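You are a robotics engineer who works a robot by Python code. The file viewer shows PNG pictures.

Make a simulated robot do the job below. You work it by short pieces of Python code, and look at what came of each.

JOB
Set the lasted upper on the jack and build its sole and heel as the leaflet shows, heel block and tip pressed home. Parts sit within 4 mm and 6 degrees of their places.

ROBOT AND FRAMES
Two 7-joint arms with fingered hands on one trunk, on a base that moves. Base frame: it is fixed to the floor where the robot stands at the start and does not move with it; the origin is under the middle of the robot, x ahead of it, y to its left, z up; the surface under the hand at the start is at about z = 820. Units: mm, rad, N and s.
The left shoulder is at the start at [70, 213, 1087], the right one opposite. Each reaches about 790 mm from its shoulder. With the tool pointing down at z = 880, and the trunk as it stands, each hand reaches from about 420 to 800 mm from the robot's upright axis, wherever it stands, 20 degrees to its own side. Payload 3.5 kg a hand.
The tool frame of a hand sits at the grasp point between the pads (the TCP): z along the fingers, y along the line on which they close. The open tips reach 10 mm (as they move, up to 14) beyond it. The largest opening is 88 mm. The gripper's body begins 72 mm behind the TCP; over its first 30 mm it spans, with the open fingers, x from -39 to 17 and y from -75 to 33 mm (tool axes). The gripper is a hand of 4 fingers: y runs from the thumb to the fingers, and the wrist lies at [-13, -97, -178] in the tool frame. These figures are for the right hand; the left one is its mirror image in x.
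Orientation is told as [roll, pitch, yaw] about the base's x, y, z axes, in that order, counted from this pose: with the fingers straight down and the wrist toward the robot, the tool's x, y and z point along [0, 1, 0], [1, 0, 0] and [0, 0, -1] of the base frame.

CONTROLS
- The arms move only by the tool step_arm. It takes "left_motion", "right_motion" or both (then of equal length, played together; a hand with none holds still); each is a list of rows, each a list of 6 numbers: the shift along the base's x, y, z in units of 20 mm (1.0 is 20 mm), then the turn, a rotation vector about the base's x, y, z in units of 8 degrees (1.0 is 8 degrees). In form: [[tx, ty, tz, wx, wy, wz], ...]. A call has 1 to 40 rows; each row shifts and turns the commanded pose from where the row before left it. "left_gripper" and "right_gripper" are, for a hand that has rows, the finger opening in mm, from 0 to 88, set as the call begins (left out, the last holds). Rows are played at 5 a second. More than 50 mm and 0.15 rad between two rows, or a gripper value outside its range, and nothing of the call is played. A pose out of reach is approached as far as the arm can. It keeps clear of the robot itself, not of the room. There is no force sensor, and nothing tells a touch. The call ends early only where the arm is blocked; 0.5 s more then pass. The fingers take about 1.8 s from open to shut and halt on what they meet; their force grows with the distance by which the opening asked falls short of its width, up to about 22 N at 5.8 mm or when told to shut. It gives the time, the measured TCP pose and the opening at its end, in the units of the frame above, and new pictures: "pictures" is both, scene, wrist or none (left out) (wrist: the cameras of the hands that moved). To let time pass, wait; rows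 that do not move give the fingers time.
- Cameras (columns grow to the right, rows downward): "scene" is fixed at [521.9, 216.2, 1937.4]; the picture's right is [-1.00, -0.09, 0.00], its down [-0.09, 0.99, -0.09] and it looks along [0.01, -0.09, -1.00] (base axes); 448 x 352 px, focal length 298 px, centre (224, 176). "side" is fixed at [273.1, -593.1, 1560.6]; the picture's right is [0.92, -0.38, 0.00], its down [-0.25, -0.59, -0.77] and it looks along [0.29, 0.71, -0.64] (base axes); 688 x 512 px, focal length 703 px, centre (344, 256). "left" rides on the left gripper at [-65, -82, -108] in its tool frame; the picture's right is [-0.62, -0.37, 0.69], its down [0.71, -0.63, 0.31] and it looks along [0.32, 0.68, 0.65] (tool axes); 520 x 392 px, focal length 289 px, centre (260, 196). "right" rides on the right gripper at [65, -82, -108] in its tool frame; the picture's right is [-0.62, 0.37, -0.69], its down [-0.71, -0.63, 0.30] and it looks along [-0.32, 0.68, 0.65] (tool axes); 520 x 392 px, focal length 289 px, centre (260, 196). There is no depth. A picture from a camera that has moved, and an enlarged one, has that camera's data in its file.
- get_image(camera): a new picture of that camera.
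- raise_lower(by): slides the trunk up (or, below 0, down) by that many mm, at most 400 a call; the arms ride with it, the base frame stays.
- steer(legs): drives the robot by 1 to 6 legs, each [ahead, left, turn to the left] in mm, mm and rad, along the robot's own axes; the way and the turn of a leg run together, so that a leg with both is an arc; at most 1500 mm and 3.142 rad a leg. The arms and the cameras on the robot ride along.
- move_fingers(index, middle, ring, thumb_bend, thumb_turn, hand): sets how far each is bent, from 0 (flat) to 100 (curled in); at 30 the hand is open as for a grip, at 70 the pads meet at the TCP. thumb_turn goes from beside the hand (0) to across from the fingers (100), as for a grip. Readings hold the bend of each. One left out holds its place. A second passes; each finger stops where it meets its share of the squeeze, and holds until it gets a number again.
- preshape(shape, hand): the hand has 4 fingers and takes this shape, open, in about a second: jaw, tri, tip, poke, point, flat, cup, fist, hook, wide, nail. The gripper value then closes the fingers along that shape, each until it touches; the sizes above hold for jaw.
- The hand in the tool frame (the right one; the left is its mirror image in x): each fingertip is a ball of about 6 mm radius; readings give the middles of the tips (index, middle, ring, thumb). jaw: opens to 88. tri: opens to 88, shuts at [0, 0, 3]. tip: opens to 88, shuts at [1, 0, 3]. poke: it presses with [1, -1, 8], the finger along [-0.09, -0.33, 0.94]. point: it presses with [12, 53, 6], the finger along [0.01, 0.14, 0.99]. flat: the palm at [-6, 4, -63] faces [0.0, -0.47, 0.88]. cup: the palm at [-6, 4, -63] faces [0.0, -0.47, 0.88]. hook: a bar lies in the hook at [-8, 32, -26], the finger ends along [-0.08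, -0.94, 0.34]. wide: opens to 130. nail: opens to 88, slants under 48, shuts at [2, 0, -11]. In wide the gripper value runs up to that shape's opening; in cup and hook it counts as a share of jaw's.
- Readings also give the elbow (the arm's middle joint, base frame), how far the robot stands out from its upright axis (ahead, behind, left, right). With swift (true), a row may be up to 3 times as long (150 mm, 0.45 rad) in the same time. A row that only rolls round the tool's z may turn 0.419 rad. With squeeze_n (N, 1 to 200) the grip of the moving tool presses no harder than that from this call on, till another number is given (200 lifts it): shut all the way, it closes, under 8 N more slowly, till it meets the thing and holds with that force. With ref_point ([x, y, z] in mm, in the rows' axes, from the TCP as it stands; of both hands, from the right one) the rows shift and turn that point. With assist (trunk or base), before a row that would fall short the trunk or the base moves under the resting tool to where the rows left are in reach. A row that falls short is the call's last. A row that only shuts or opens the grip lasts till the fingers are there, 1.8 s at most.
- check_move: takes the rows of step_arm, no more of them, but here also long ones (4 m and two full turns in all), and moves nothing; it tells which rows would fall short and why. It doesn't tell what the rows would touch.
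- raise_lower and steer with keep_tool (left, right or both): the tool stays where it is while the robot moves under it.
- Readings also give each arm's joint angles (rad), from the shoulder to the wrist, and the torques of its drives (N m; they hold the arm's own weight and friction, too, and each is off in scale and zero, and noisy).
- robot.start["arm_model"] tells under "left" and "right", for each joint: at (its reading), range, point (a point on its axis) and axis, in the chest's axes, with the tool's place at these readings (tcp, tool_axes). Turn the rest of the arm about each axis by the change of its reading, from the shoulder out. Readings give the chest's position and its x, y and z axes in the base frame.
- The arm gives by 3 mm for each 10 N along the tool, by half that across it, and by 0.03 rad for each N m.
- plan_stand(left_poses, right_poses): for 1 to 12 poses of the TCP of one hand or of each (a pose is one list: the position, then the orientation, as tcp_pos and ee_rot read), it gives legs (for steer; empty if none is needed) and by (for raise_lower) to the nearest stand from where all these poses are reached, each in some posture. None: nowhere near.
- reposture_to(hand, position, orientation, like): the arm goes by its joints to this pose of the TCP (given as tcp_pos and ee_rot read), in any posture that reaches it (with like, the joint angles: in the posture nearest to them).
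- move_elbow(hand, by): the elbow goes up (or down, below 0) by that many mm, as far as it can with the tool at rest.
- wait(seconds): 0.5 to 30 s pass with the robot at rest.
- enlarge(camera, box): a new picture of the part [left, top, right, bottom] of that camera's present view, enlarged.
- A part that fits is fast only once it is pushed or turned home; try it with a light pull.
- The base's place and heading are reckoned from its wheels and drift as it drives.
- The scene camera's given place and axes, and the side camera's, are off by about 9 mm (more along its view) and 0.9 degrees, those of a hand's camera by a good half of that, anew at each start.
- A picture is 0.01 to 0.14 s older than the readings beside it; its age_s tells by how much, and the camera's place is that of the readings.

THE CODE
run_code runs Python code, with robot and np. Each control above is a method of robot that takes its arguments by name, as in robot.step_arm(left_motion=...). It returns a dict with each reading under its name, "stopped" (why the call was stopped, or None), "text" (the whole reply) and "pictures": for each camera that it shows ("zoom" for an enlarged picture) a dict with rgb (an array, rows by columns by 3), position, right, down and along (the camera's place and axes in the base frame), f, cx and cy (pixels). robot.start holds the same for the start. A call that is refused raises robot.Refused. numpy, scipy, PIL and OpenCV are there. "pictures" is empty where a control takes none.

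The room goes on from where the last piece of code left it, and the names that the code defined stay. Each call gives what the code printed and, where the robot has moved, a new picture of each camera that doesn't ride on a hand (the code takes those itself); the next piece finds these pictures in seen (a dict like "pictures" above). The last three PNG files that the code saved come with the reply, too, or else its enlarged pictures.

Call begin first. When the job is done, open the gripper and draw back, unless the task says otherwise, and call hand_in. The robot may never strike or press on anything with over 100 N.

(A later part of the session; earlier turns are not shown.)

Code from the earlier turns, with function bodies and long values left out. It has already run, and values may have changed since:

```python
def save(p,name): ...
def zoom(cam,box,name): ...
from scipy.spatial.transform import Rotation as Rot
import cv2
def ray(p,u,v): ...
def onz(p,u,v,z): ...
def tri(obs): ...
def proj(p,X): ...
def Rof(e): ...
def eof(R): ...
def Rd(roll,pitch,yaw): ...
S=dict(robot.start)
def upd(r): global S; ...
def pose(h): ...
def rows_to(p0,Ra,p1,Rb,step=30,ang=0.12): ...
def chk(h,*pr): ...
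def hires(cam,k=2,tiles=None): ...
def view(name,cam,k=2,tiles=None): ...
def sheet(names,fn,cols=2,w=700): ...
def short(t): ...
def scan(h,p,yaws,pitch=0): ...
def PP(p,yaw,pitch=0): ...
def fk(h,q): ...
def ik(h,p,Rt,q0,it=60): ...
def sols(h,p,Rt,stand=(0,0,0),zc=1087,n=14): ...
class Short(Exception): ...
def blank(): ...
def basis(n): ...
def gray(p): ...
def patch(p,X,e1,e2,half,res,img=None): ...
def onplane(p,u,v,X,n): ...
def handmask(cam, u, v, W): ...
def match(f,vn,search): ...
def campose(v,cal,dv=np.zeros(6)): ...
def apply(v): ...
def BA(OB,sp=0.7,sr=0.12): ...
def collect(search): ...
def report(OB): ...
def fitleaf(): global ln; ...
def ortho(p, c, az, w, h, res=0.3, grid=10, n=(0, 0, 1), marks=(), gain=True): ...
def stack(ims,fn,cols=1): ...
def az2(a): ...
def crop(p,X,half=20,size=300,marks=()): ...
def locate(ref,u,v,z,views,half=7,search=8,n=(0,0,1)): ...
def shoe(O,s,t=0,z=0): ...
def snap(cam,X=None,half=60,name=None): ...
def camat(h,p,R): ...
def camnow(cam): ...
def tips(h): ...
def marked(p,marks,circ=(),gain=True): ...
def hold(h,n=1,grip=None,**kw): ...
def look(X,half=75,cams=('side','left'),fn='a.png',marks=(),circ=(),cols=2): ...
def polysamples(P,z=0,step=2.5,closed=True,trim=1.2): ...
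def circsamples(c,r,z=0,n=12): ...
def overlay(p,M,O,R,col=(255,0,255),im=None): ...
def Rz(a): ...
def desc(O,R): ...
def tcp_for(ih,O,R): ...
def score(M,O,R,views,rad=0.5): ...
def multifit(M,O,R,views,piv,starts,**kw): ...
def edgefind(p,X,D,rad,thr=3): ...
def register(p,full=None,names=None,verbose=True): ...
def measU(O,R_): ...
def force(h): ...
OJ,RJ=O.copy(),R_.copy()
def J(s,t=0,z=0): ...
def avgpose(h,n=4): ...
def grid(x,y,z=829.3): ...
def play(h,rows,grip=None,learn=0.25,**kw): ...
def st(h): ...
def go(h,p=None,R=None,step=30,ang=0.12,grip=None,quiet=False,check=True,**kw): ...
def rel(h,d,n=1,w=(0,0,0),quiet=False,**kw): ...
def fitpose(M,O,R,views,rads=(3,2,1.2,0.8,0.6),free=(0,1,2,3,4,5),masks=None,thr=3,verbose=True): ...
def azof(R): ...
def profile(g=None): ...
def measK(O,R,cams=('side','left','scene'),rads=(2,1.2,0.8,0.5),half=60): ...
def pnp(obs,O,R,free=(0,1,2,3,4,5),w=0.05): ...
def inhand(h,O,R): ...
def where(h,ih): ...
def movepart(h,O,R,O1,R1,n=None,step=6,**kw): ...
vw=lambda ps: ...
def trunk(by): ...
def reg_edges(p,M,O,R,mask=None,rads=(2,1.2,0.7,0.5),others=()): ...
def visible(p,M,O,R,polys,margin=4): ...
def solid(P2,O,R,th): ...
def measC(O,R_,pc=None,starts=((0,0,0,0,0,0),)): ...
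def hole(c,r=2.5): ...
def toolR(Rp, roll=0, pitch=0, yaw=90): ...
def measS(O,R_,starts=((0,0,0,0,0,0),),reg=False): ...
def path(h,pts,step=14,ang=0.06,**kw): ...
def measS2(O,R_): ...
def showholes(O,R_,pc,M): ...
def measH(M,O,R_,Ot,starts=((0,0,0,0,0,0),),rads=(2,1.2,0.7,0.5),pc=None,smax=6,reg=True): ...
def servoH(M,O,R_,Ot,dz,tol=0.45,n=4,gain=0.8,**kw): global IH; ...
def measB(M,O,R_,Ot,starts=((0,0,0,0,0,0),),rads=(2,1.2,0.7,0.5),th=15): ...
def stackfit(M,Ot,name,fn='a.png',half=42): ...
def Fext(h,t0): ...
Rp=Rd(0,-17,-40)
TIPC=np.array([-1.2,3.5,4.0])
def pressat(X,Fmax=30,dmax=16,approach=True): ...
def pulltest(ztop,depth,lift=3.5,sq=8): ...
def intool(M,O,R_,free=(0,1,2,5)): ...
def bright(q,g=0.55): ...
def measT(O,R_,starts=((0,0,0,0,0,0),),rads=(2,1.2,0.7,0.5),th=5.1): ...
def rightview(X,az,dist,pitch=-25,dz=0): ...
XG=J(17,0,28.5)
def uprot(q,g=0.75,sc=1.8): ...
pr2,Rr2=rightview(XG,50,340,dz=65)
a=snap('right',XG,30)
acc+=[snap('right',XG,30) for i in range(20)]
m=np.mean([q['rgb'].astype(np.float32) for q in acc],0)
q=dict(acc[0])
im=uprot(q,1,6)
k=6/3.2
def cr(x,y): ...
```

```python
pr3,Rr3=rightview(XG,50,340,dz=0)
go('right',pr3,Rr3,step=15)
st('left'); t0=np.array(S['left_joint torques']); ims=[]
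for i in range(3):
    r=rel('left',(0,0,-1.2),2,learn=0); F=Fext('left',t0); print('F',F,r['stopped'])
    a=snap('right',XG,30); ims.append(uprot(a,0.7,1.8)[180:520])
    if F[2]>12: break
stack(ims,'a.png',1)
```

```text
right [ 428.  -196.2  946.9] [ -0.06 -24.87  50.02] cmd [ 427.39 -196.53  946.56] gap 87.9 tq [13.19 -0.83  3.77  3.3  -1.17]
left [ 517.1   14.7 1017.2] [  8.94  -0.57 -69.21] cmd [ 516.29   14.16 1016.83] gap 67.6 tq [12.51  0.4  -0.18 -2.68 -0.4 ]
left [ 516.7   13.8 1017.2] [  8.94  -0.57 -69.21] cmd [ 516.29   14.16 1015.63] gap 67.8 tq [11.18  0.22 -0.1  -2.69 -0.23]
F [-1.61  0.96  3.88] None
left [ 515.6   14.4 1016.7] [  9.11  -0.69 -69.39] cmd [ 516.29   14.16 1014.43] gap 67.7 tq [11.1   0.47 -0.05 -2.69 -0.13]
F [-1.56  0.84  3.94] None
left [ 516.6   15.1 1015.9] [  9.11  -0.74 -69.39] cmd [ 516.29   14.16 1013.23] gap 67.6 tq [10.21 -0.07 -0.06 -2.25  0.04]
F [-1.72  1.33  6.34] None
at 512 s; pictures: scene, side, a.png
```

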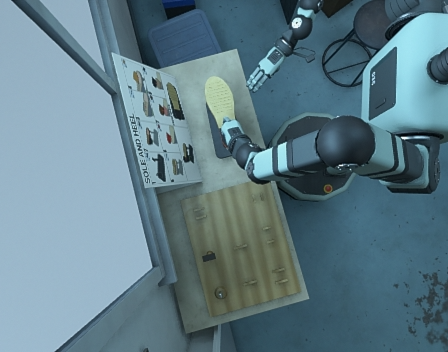

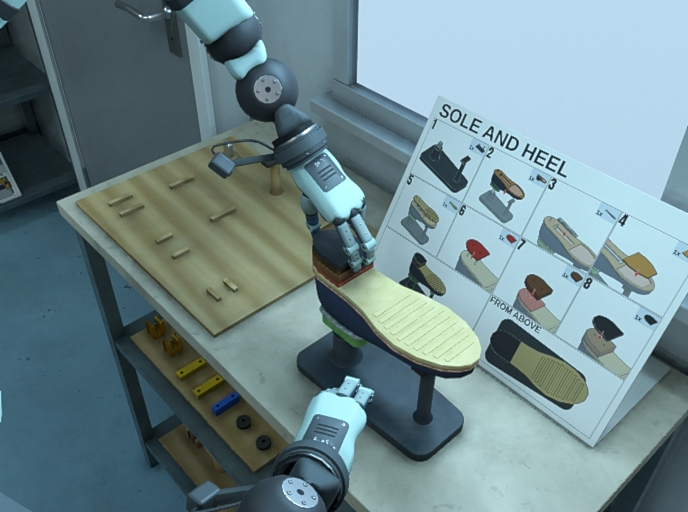

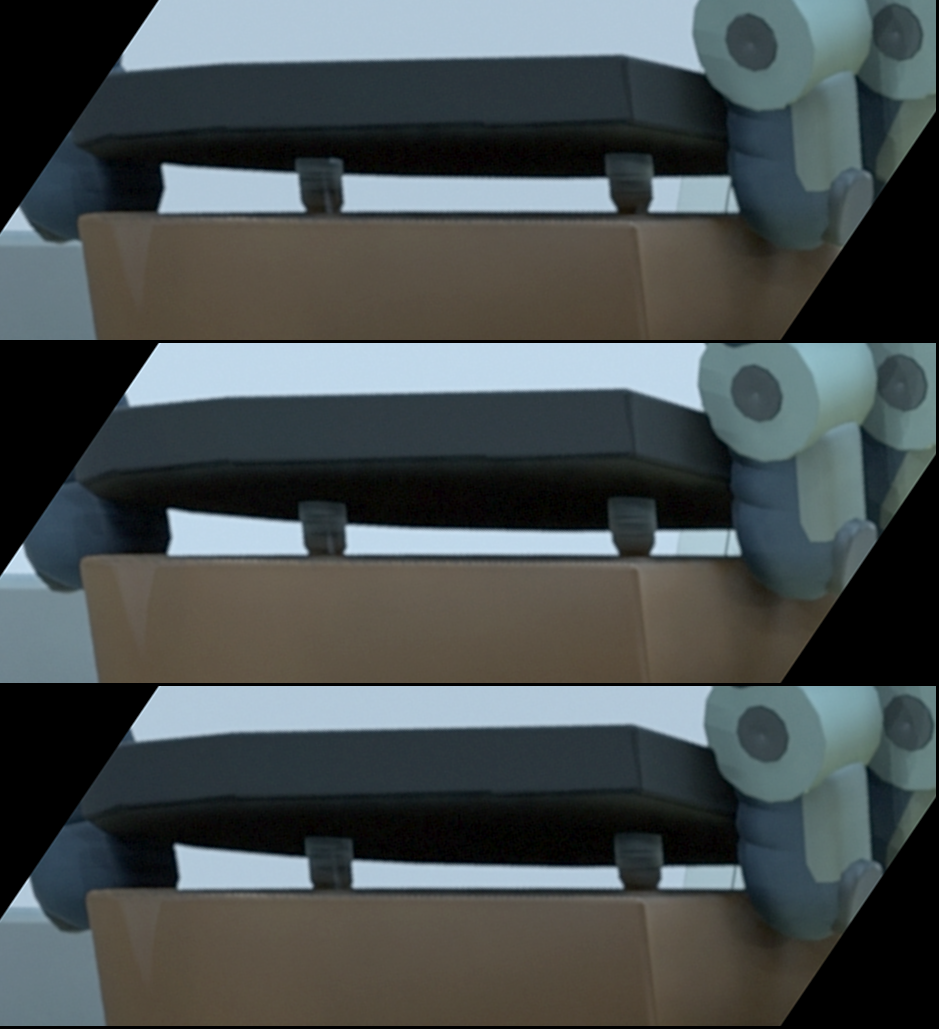

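```python
def gapshot():
    a=snap('right',XG,30); return uprot(a,0.7,1.8)[180:520]
ims=[]
rel('left',(0,0,1.2),2,learn=0); print('F',Fext('left',t0)); ims.append(gapshot())
C=J(17,0,25)
for i in range(2):
    D=Rot.from_rotvec(np.radians(3.3)*RJ[:,0]).as_matrix()
    movepart('left',C,np.eye(3),C,D,n=3,learn=0); print('F',Fext('left',t0)); ims.append(gapshot())
stack(ims,'a.png',1)
```

```text
left [ 516.6   15.1 1016.3] [  9.11  -0.69 -69.39] cmd [ 516.29   14.16 1014.43] gap 67.6 tq [11.44 -0.35 -0.13 -2.31 -0.19]
F [-0.51  0.81  3.06]
left [ 516.2   15.  1016.2] [ 12.38  -0.63 -69.21] cmd [ 515.9    14.02 1014.33] gap 67.7 tq [11.64 -0.19 -0.03 -2.19 -0.24]
F [-0.19  0.71  2.41]
left [ 515.    14.7 1015.4] [ 15.76  -0.8  -69.33] cmd [ 515.51   13.88 1014.21] gap 67.7 tq [11.84  0.02 -0.02 -2.14 -0.18]
F [0.21 0.38 1.69]
at 514 s; pictures: scene, side, a.png
```

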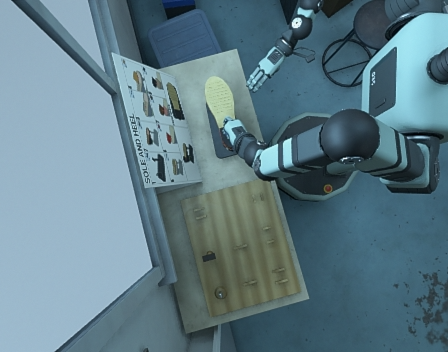

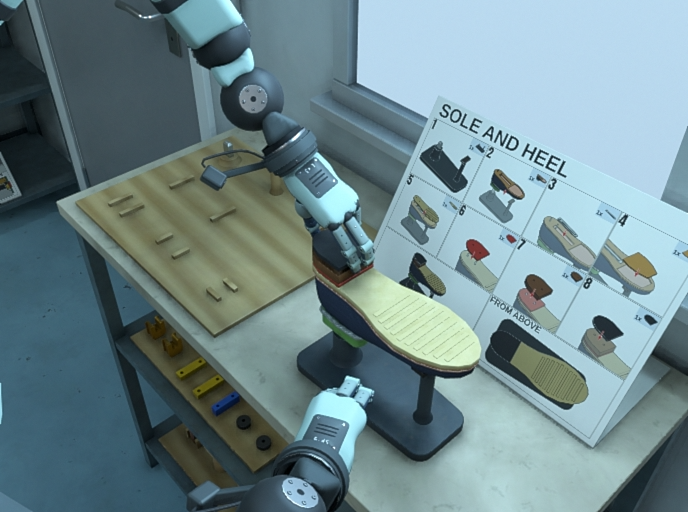

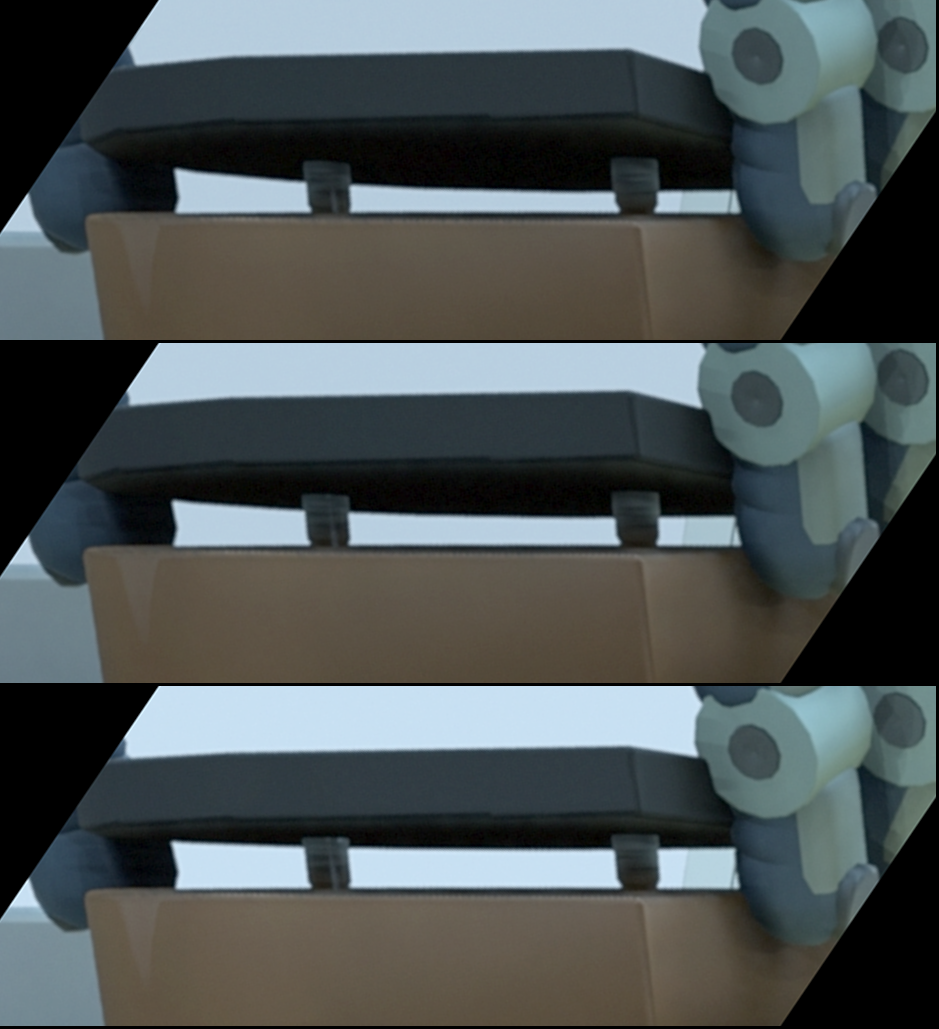

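```python
ims=[]
D=Rot.from_rotvec(np.radians(3.3)*RJ[:,0]).as_matrix()
movepart('left',C,np.eye(3),C,D,n=3,learn=0); print('F',Fext('left',t0)); ims.append(gapshot())
for i in range(2):
    r=rel('left',(0,0,-1.2),2,learn=0); F=Fext('left',t0); print('F',F,r['stopped']); ims.append(gapshot())
stack(ims,'a.png',1)
```

```text
left [ 515.5   14.1 1016.3] [ 19.08  -0.74 -69.33] cmd [ 515.14   13.75 1014.06] gap 67.7 tq [11.37  0.1  -0.18 -1.94 -0.3 ]
F [0.46 0.18 2.45]
left [ 515.6   14.  1015.8] [ 18.96  -0.74 -69.5 ] cmd [ 515.14   13.75 1012.86] gap 67.6 tq [10.38  0.36 -0.09 -1.98 -0.18]
F [-0.82  0.69  5.24] None
left [ 515.3   14.7 1013.4] [ 18.96  -0.74 -69.5 ] cmd [ 515.14   13.75 1011.66] gap 67.1 tq [ 9.83 -0.13  0.04 -1.82 -0.03]
F [-1.25  1.26  7.  ] None
at 516 s; pictures: scene, side, a.png
```

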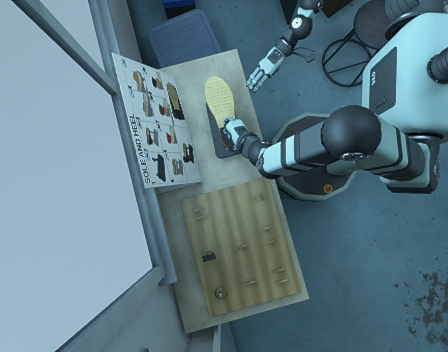

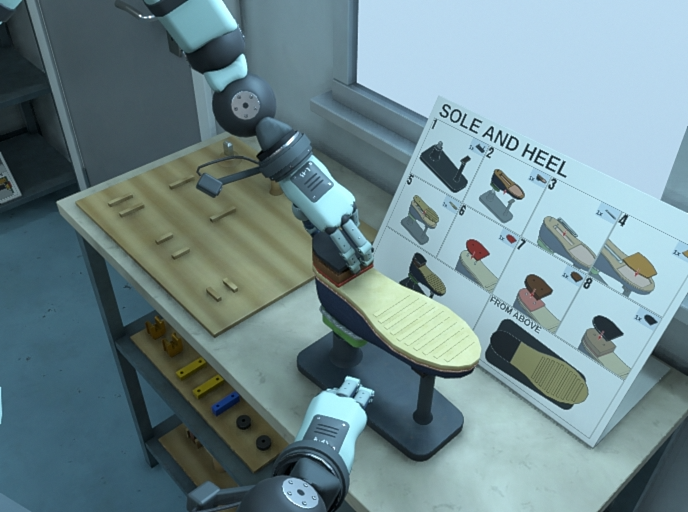

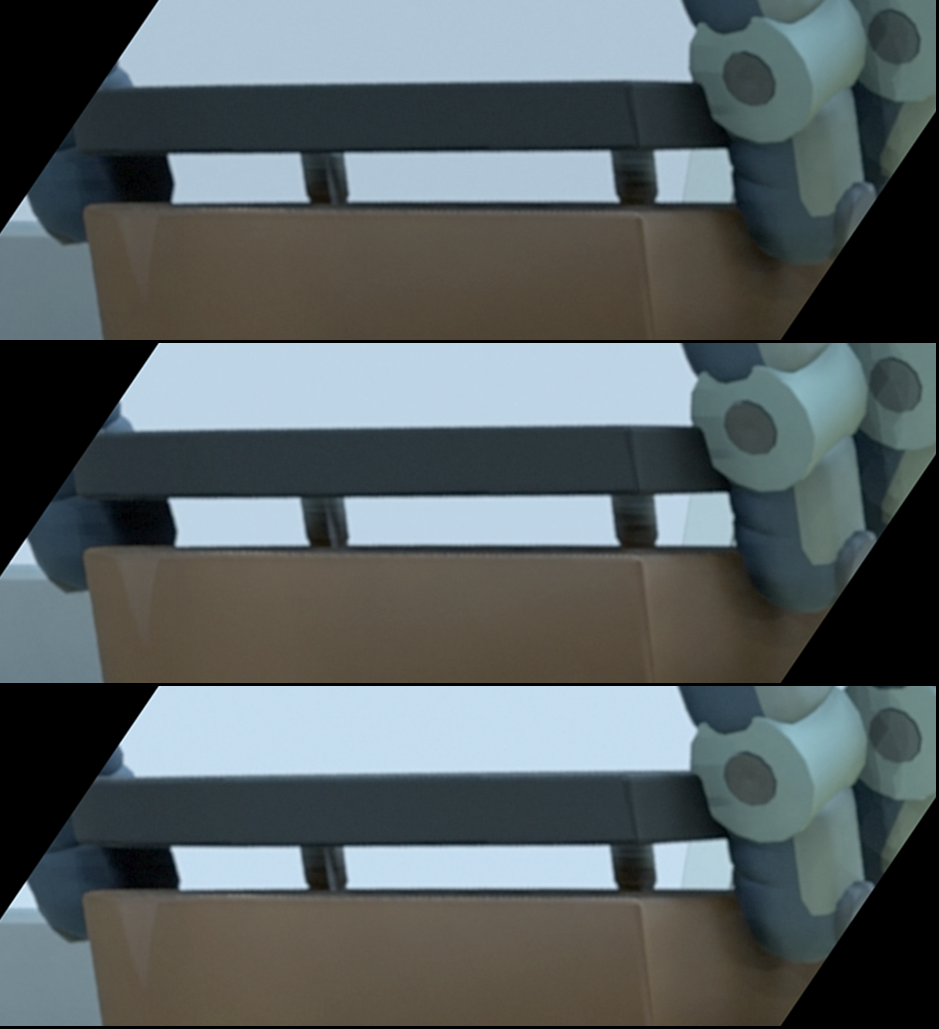

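```python
ims=[]
for i in range(3):
    r=rel('left',(0,0,-1.2),2,learn=0); F=Fext('left',t0); print('F',F,r['stopped']); ims.append(gapshot())
    if F[2]>16: break
stack(ims,'a.png',1)
```

```text
left [ 515.1   14.8 1013.1] [ 19.08  -0.74 -69.5 ] cmd [ 515.14   13.75 1010.46] gap 67.0 tq [ 9.08  0.8  -0.66 -1.65  0.16]
F [-1.41 -0.23  8.29] None
left [ 515.3   13.6 1012.4] [ 18.96  -0.74 -69.5 ] cmd [ 515.14   13.75 1009.26] gap 66.8 tq [ 9.38  0.84 -0.59 -1.62  0.09]
F [-0.96 -0.27  7.35] None
left [ 515.4   13.7 1011.9] [ 18.96  -0.74 -69.5 ] cmd [ 515.14   13.75 1008.06] gap 66.7 tq [ 9.42  0.8  -0.74 -1.37  0.23]
F [-0.3  -0.79  6.98] None
at 518 s; pictures: scene, side, a.png
```

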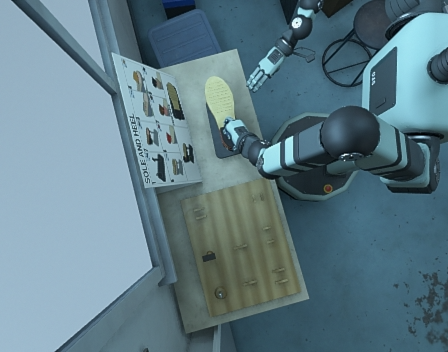

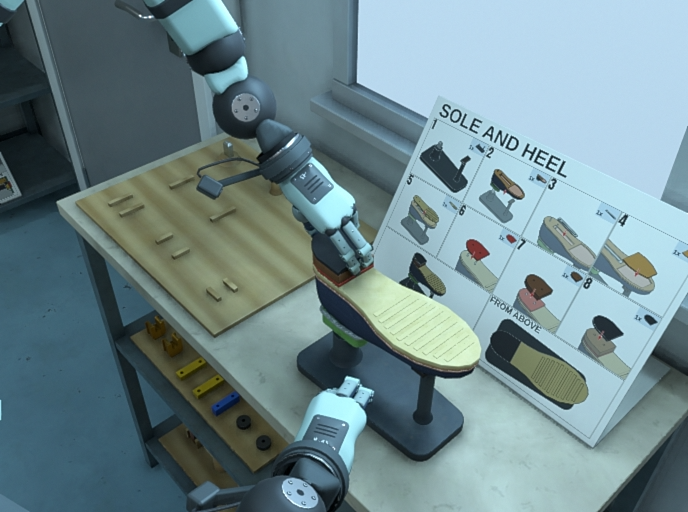

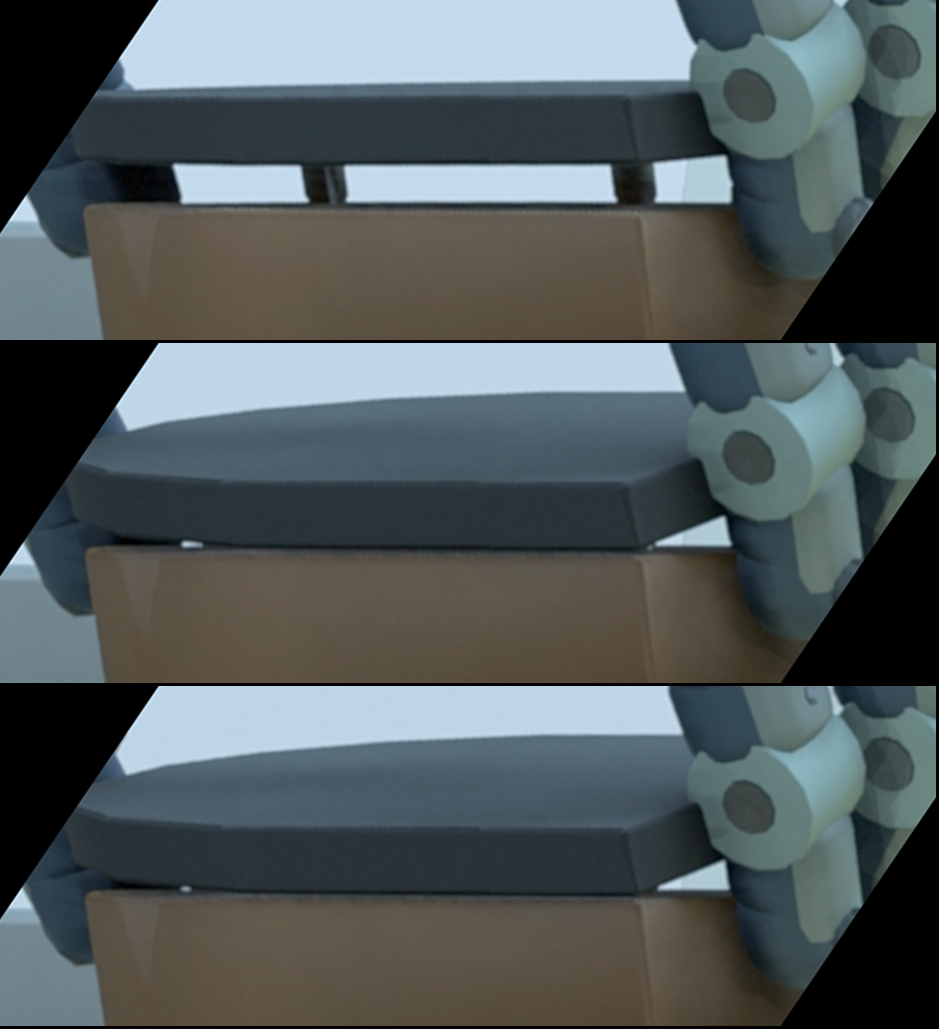

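```python
ims=[]
rel('left',(0,0,2.4),3,learn=0); print('F',Fext('left',t0)); ims.append(gapshot())
D=Rot.from_rotvec(np.radians(-6)*RJ[:,0]).as_matrix()
movepart('left',C,np.eye(3),C,D,n=5,learn=0); print('F',Fext('left',t0)); ims.append(gapshot())
stack(ims,'a.png',1)
```

```text
left [ 515.4   13.9 1012.3] [ 18.96  -0.74 -69.56] cmd [ 515.14   13.75 1010.46] gap 65.4 tq [11.11  0.84 -0.8  -1.64  0.02]
F [ 1.25 -1.54  2.31]
left [ 516.    15.8 1011.9] [ 13.29  -0.63 -69.61] cmd [ 515.47   13.87 1010.73] gap 65.3 tq [11.83 -0.03 -0.1  -2.1  -0.15]
F [0.32 0.27 1.68]
at 520 s; pictures: scene, side, a.png
```

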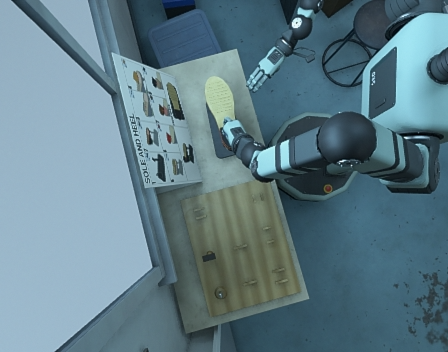

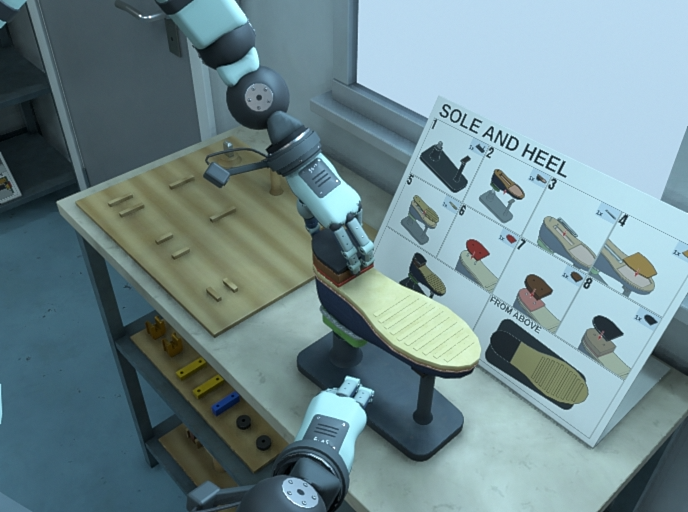

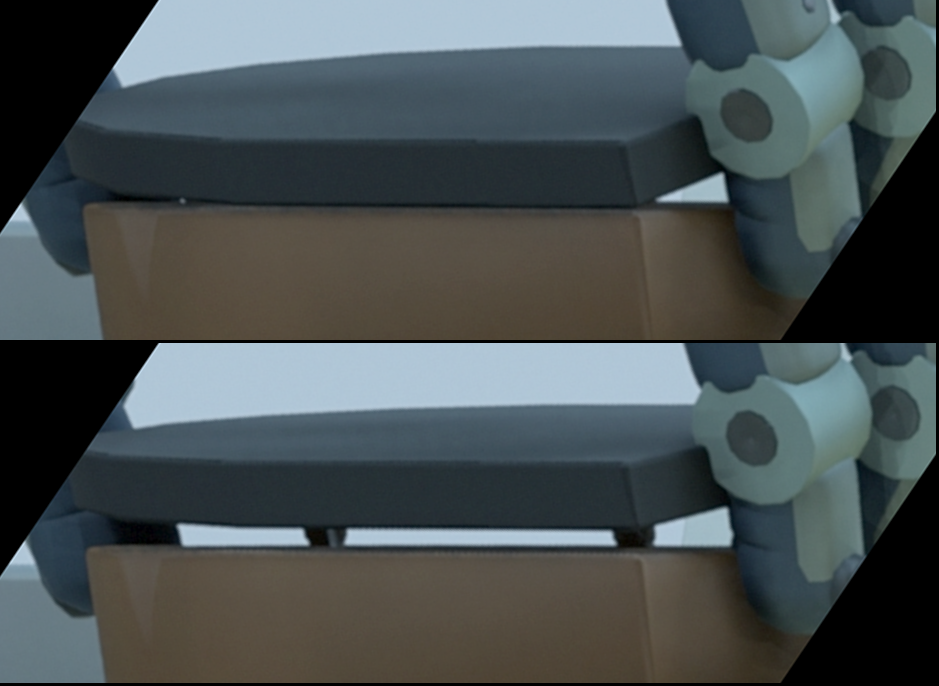

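```python
ims=[]
D=Rot.from_rotvec(np.radians(-6)*RJ[:,0]).as_matrix()
movepart('left',C,np.eye(3),C,D,n=5,learn=0); print('F',Fext('left',t0)); ims.append(gapshot())
r=rel('left',(0,0,-1.2),2,learn=0); print('F',Fext('left',t0)); ims.append(gapshot())
stack(ims,'a.png',1)
```

```text
left [ 516.3   15.7 1011.9] [  7.16  -0.63 -69.33] cmd [ 515.84   14.   1010.96] gap 65.0 tq [11.17  0.43 -0.07 -2.48 -0.25]
F [-0.78  0.73  3.35]
left [ 516.2   15.7 1011.6] [  7.1   -0.63 -69.33] cmd [ 515.84   14.   1009.76] gap 65.5 tq [10.87 -0.09 -0.12 -2.18 -0.04]
F [-0.55  0.82  4.25]
at 522 s; pictures: scene, side, a.png
```

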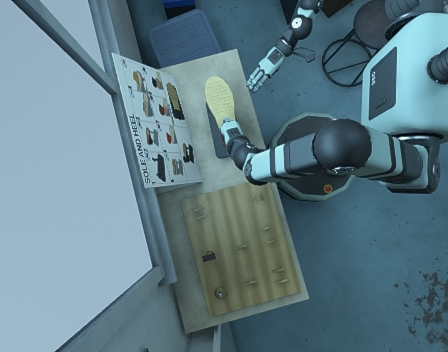

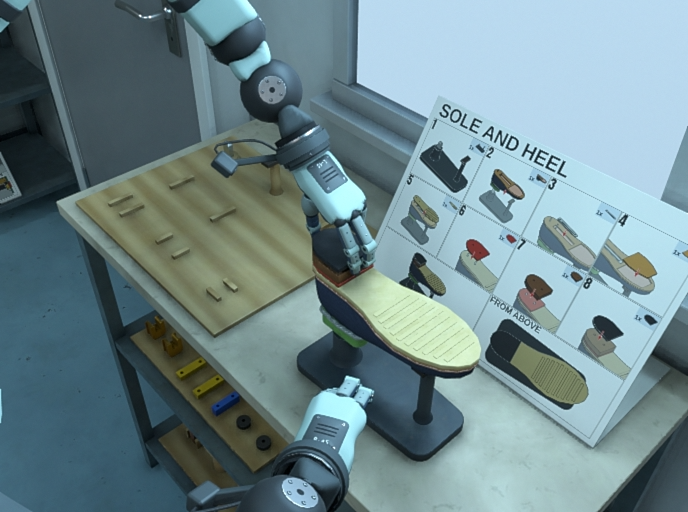

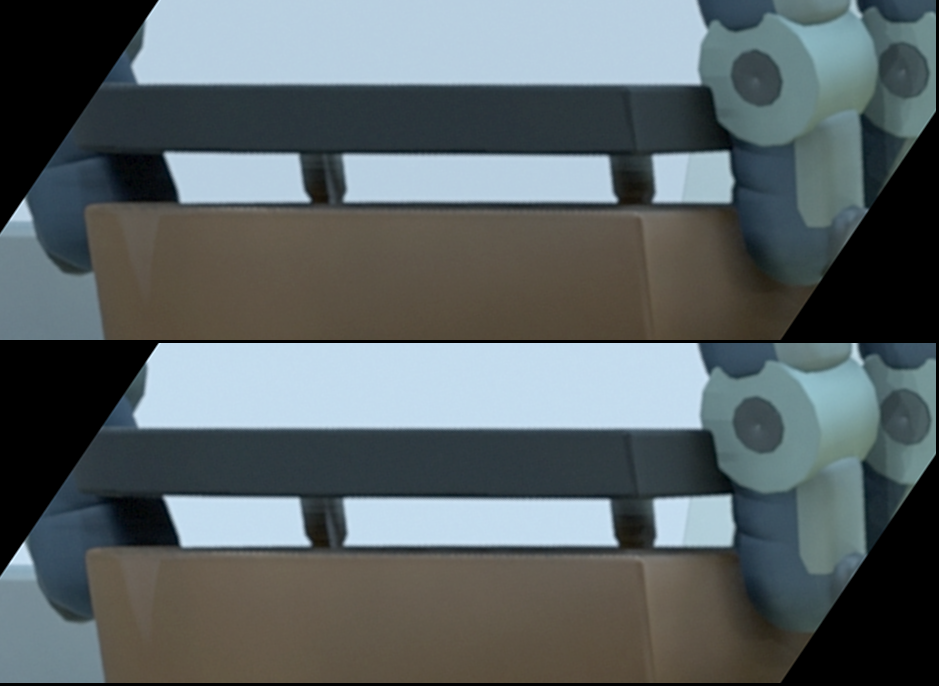

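```python
ims=[]
hold('left',3,70); st('left'); ims.append(gapshot())
hold('left',3,76); st('left'); ims.append(gapshot())
hold('left',3,86); st('left'); ims.append(gapshot())
stack(ims,'a.png',1)
```

```text
left [ 516.    15.  1009.9] [  6.99  -0.57 -69.21] cmd [ 515.84   14.   1009.76] gap 69.4 tq [13.12  0.05 -0.21 -2.63 -0.41]
left [ 516.    15.4 1009.7] [  6.99  -0.57 -69.21] cmd [ 515.84   14.   1009.76] gap 74.2 tq [12.99  0.53  0.06 -2.83 -0.61]
left [ 516.    15.5 1009.6] [  6.99  -0.57 -69.21] cmd [ 515.84   14.   1009.76] gap 79.5 tq [13.25  0.19  0.24 -2.82 -0.71]
at 528 s; pictures: scene, side, a.png
```

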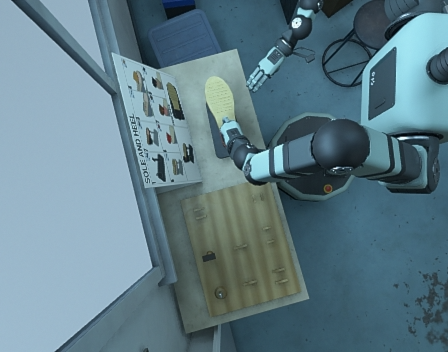

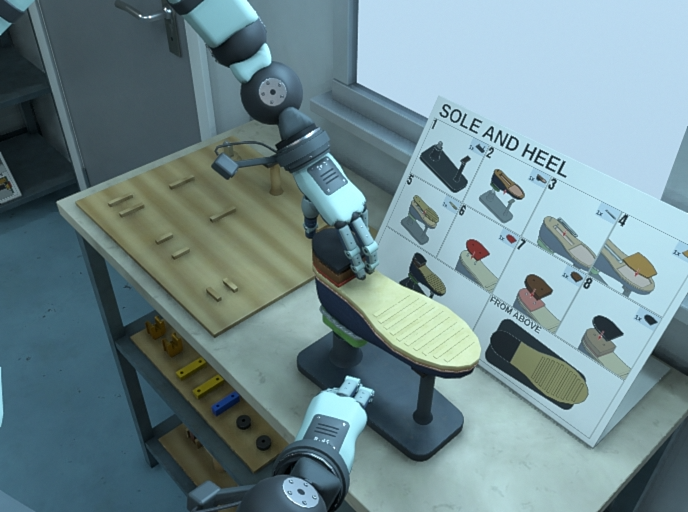

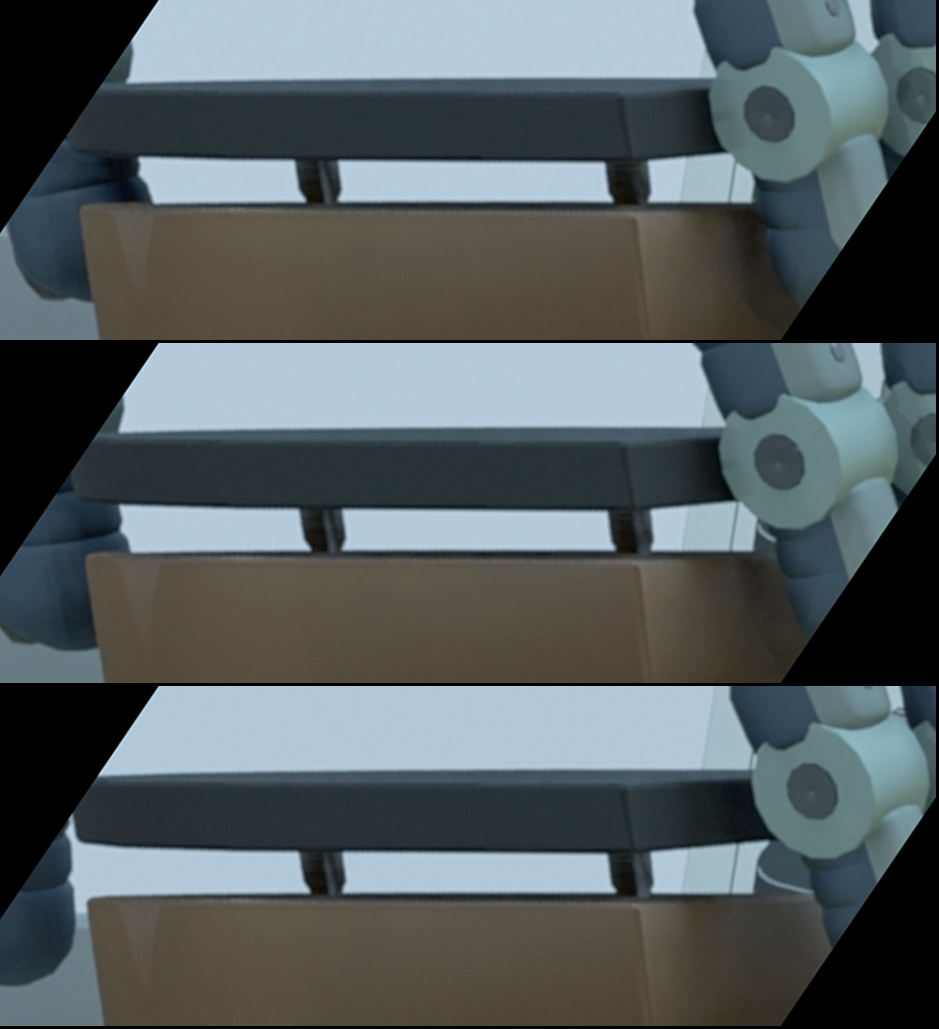

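```python
hold('left',4,88,squeeze_n=200); st('left')
rel('left',(0,0,24),6,learn=0)
ims=[gapshot()]
rel('left',(0,0,40),3,learn=0)
upd(robot.preshape(shape='poke',hand='left'))
go('left',J(17,0,75),Rp,step=15)
print(TIPC,S['left_fingertips'])
ims.append(gapshot())
stack(ims,'a.png',1)
```

```text
left [ 516.    15.5 1009.6] [  6.99  -0.57 -69.21] cmd [ 515.84   14.   1009.76] gap 85.7 tq [13.2   0.27  0.25 -2.88 -0.72]
left [ 514.8   13.7 1034.4] [  6.99  -0.57 -69.21] cmd [ 515.84   14.   1033.76] gap 85.7 tq [13.4   0.69  0.13 -3.06 -0.73]
left [ 515.5   14.2 1072.6] [  6.99  -0.57 -69.21] cmd [ 515.84   14.   1073.76] gap 85.7 tq [11.8  -0.01  0.09 -3.5  -0.67]
left [ 517.6   14.8 1057. ] [  0.   -16.96 -39.88] cmd [ 518.26   13.23 1057.14] gap 0.0 tq [11.46 -0.49  0.77 -2.7  -0.95]
[-1.2  3.5  4. ] [[-2.3, 0.6, 2.0], [8.0, -2.2, -39.0], [21.2, -6.0, -47.3], [-5.1, -2.4, -35.4]]
at 537 s; pictures: scene, side, a.png
```

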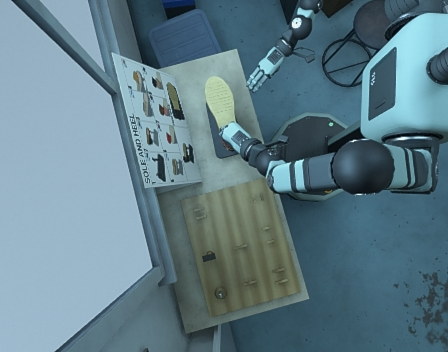

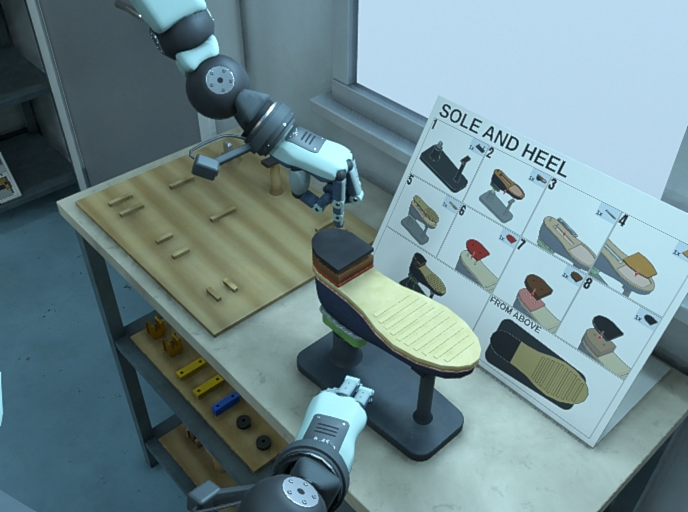

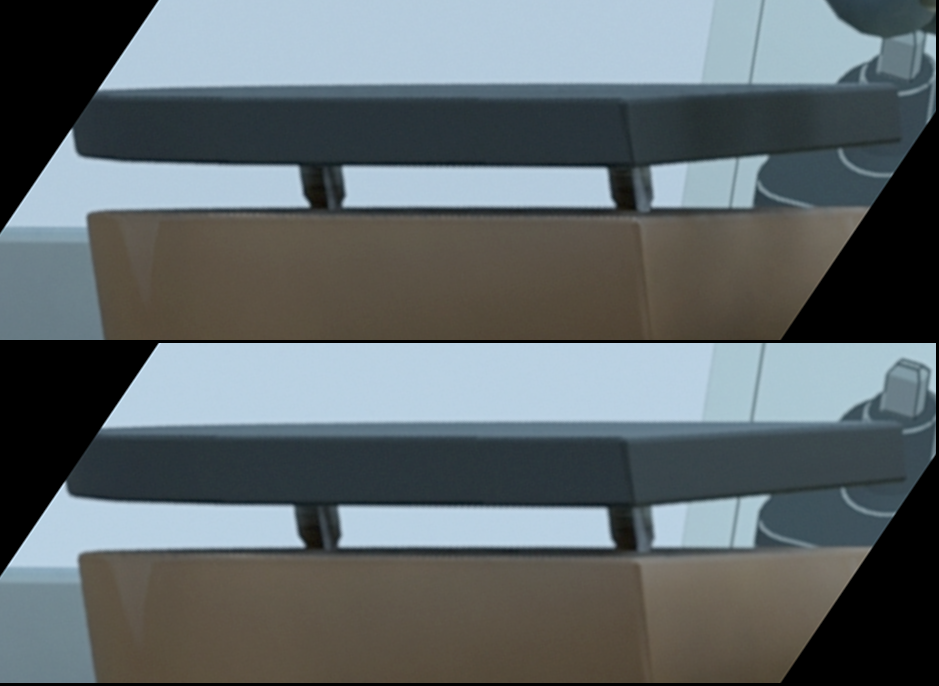

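```python
tc=np.array(S['left_fingertips'][0]); X=J(17.2,-0.2,35.5)
pP=X+[0,0,6.5]-Rp@tc
go('left',pP+[0,0,14],Rp,step=10); go('left',pP+[0,0,4],Rp,step=4)
p,R=pose('left'); tcw=p+R@np.array(S['left_fingertips'][0]); print(RJ.T@(tcw-OJ),S['left_fingertips'][0])
a=snap('right',XG+[0,0,8],30); b=snap('side',X,40)
stack([uprot(a,0.7,1.6),marked(bright(b),[X,tcw,J(.8,0,35.5),J(33.7,0,35.5)])],'a.png',2)
```

```text
left [ 520.    15.9 1039.7] [ -0.06 -16.96 -39.88] cmd [ 519.19   15.22 1039.86] gap 0.0 tq [11.73 -0.35  0.97 -1.91 -1.01]
left [ 518.6   14.9 1030.1] [ -0.11 -17.07 -39.88] cmd [ 518.84   14.97 1029.96] gap 0.0 tq [12.11 -0.3   1.18 -2.21 -0.98]
[17.18 -0.54 46.19] [-2.3, 0.6, 2.0]
at 539 s; pictures: scene, side, a.png
```

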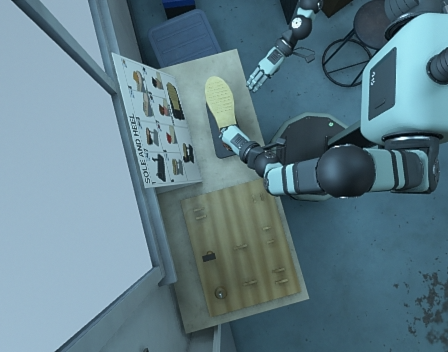

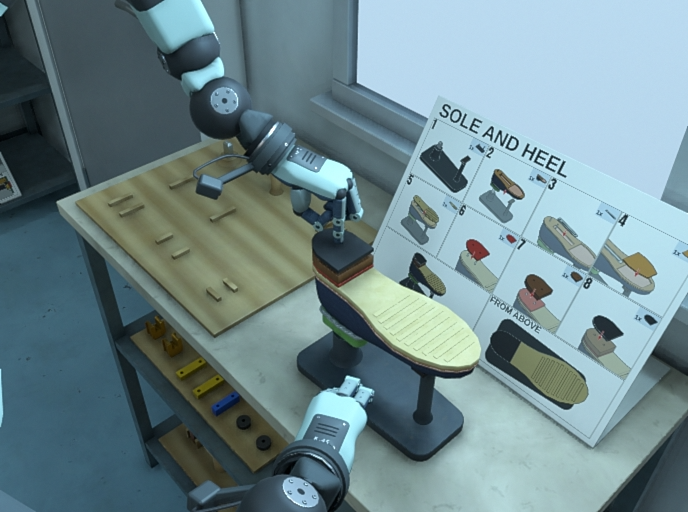

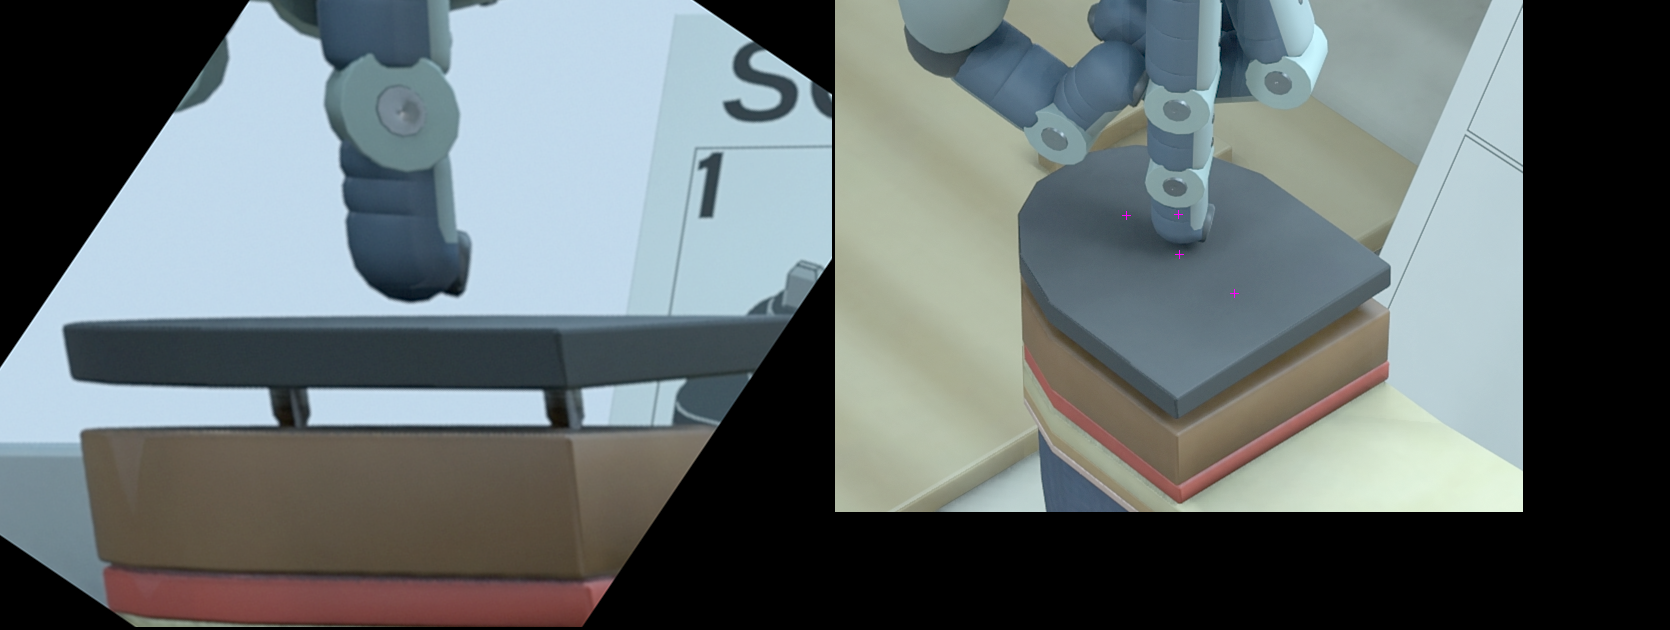

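```python
def gapshot2():
    a=snap('right',XG,30); return uprot(a,0.7,1.3)[110:360]
t0=np.array(S['left_joint torques']); ims=[]; dep=0
for i in range(6):
    r=rel('left',(0,0,-2.5),2,learn=0,quiet=True); dep+=2.5; F=Fext('left',t0)
    print(dep,'z',S['left_tcp_pos'],'F',F,S['left_fingertips'][0],r['stopped']); ims.append(gapshot2())
    if F[2]>30 or r['stopped']: break
stack(ims,'a.png',2)
```

```text
2.5 z [519.8, 14.0, 1027.9] F [-0.41 -0.43  2.35] [-1.9, -0.3, 1.8] None
5.0 z [518.8, 14.5, 1027.2] F [0.6  0.47 6.21] [-1.2, 0.2, 1.7] None
7.5 z [519.5, 14.4, 1026.4] F [0.44 0.65 8.95] [-2.6, 1.4, 2.2] None
10.0 z [519.8, 13.5, 1025.1] F [-0.99  1.57 12.71] [-1.7, 0.2, 3.1] None
12.5 z [518.8, 12.6, 1024.2] F [-0.1   0.13 13.42] [-2.9, -1.6, 1.5] None
15.0 z [520.6, 14.0, 1022.1] F [ 0.26  0.04 13.56] [-2.9, -1.6, 1.5] None
at 543 s; pictures: scene, side, a.png
```

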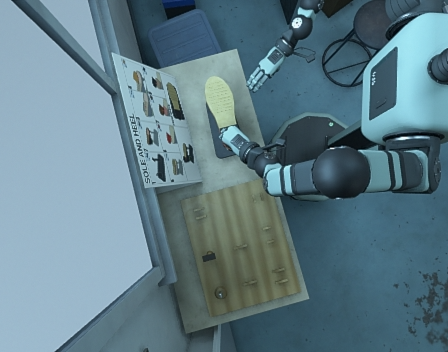

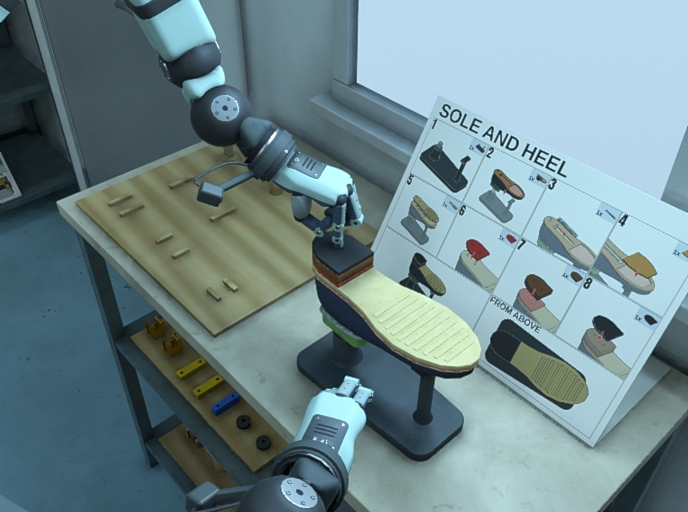

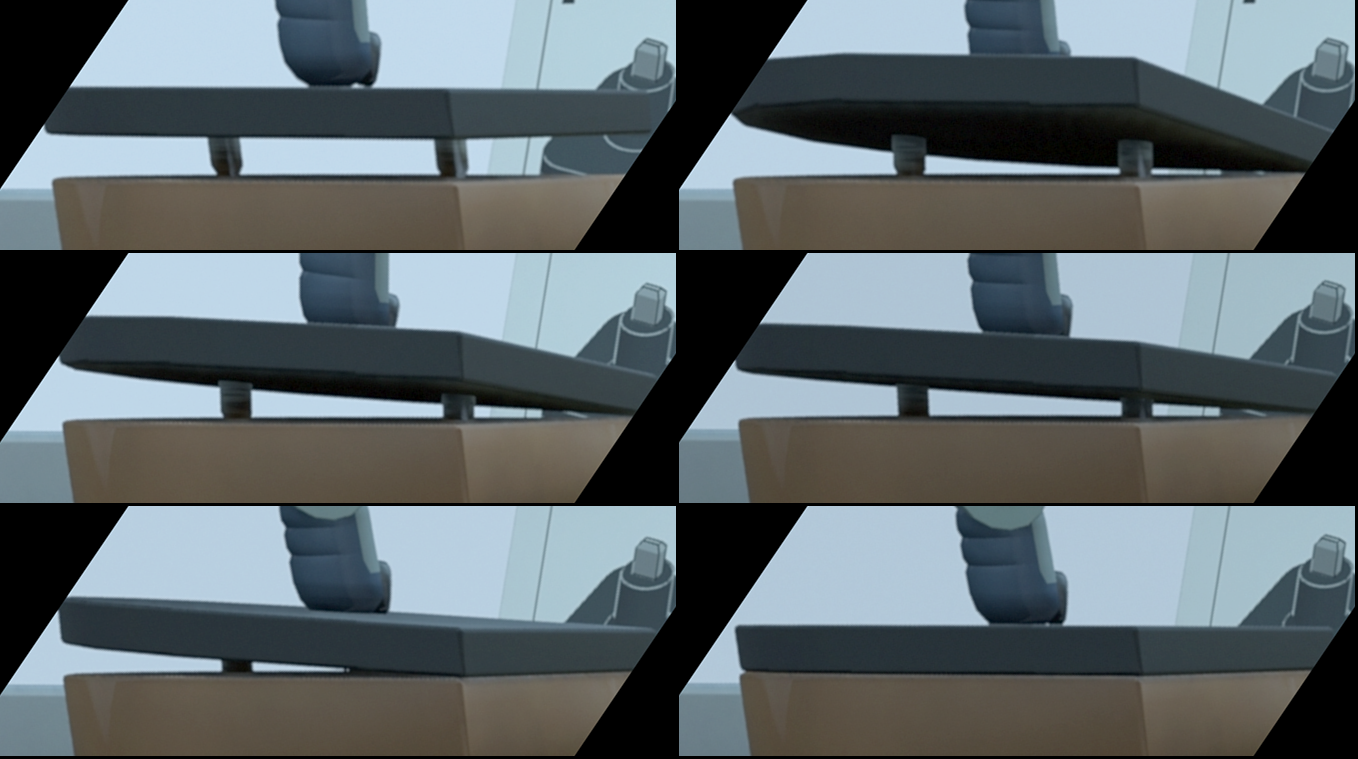

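```python
ims=[]
for i in range(6):
    r=rel('left',(0,0,-2.5),2,learn=0,quiet=True); dep+=2.5; F=Fext('left',t0)
    print(dep,'z',S['left_tcp_pos'],'F',F,S['left_fingertips'][0],r['stopped']); ims.append(gapshot2())
    if F[2]>32 or r['stopped']: break
hold('left',4)
rel('left',(0,0,dep+6),10,learn=0); ims.append(gapshot2())
stack(ims,'a.png',2)
```

```text
17.5 z [518.7, 13.8, 1020.9] F [ 0.95  0.26 18.04] [-2.9, -1.6, 1.5] None
20.0 z [518.1, 15.5, 1022.3] F [-2.59  3.7  24.29] [-2.5, -0.4, 2.2] None
22.5 z [517.0, 15.4, 1020.8] F [-2.46  4.75 26.35] [-1.7, 0.7, 3.0] None
25.0 z [517.5, 16.7, 1021.7] F [-5.25  6.14 30.98] [-1.0, 2.3, 3.2] None
27.5 z [517.3, 16.8, 1021.6] F [-7.65  8.72 36.73] [-0.9, 1.9, 3.5] None
left [ 518.7   15.4 1037.6] [ -0.11 -17.02 -39.99] cmd [ 518.84   14.97 1035.96] gap 0.0 tq [11.46 -0.64  1.19 -2.39 -0.92]
at 551 s; pictures: scene, side, a.png
```

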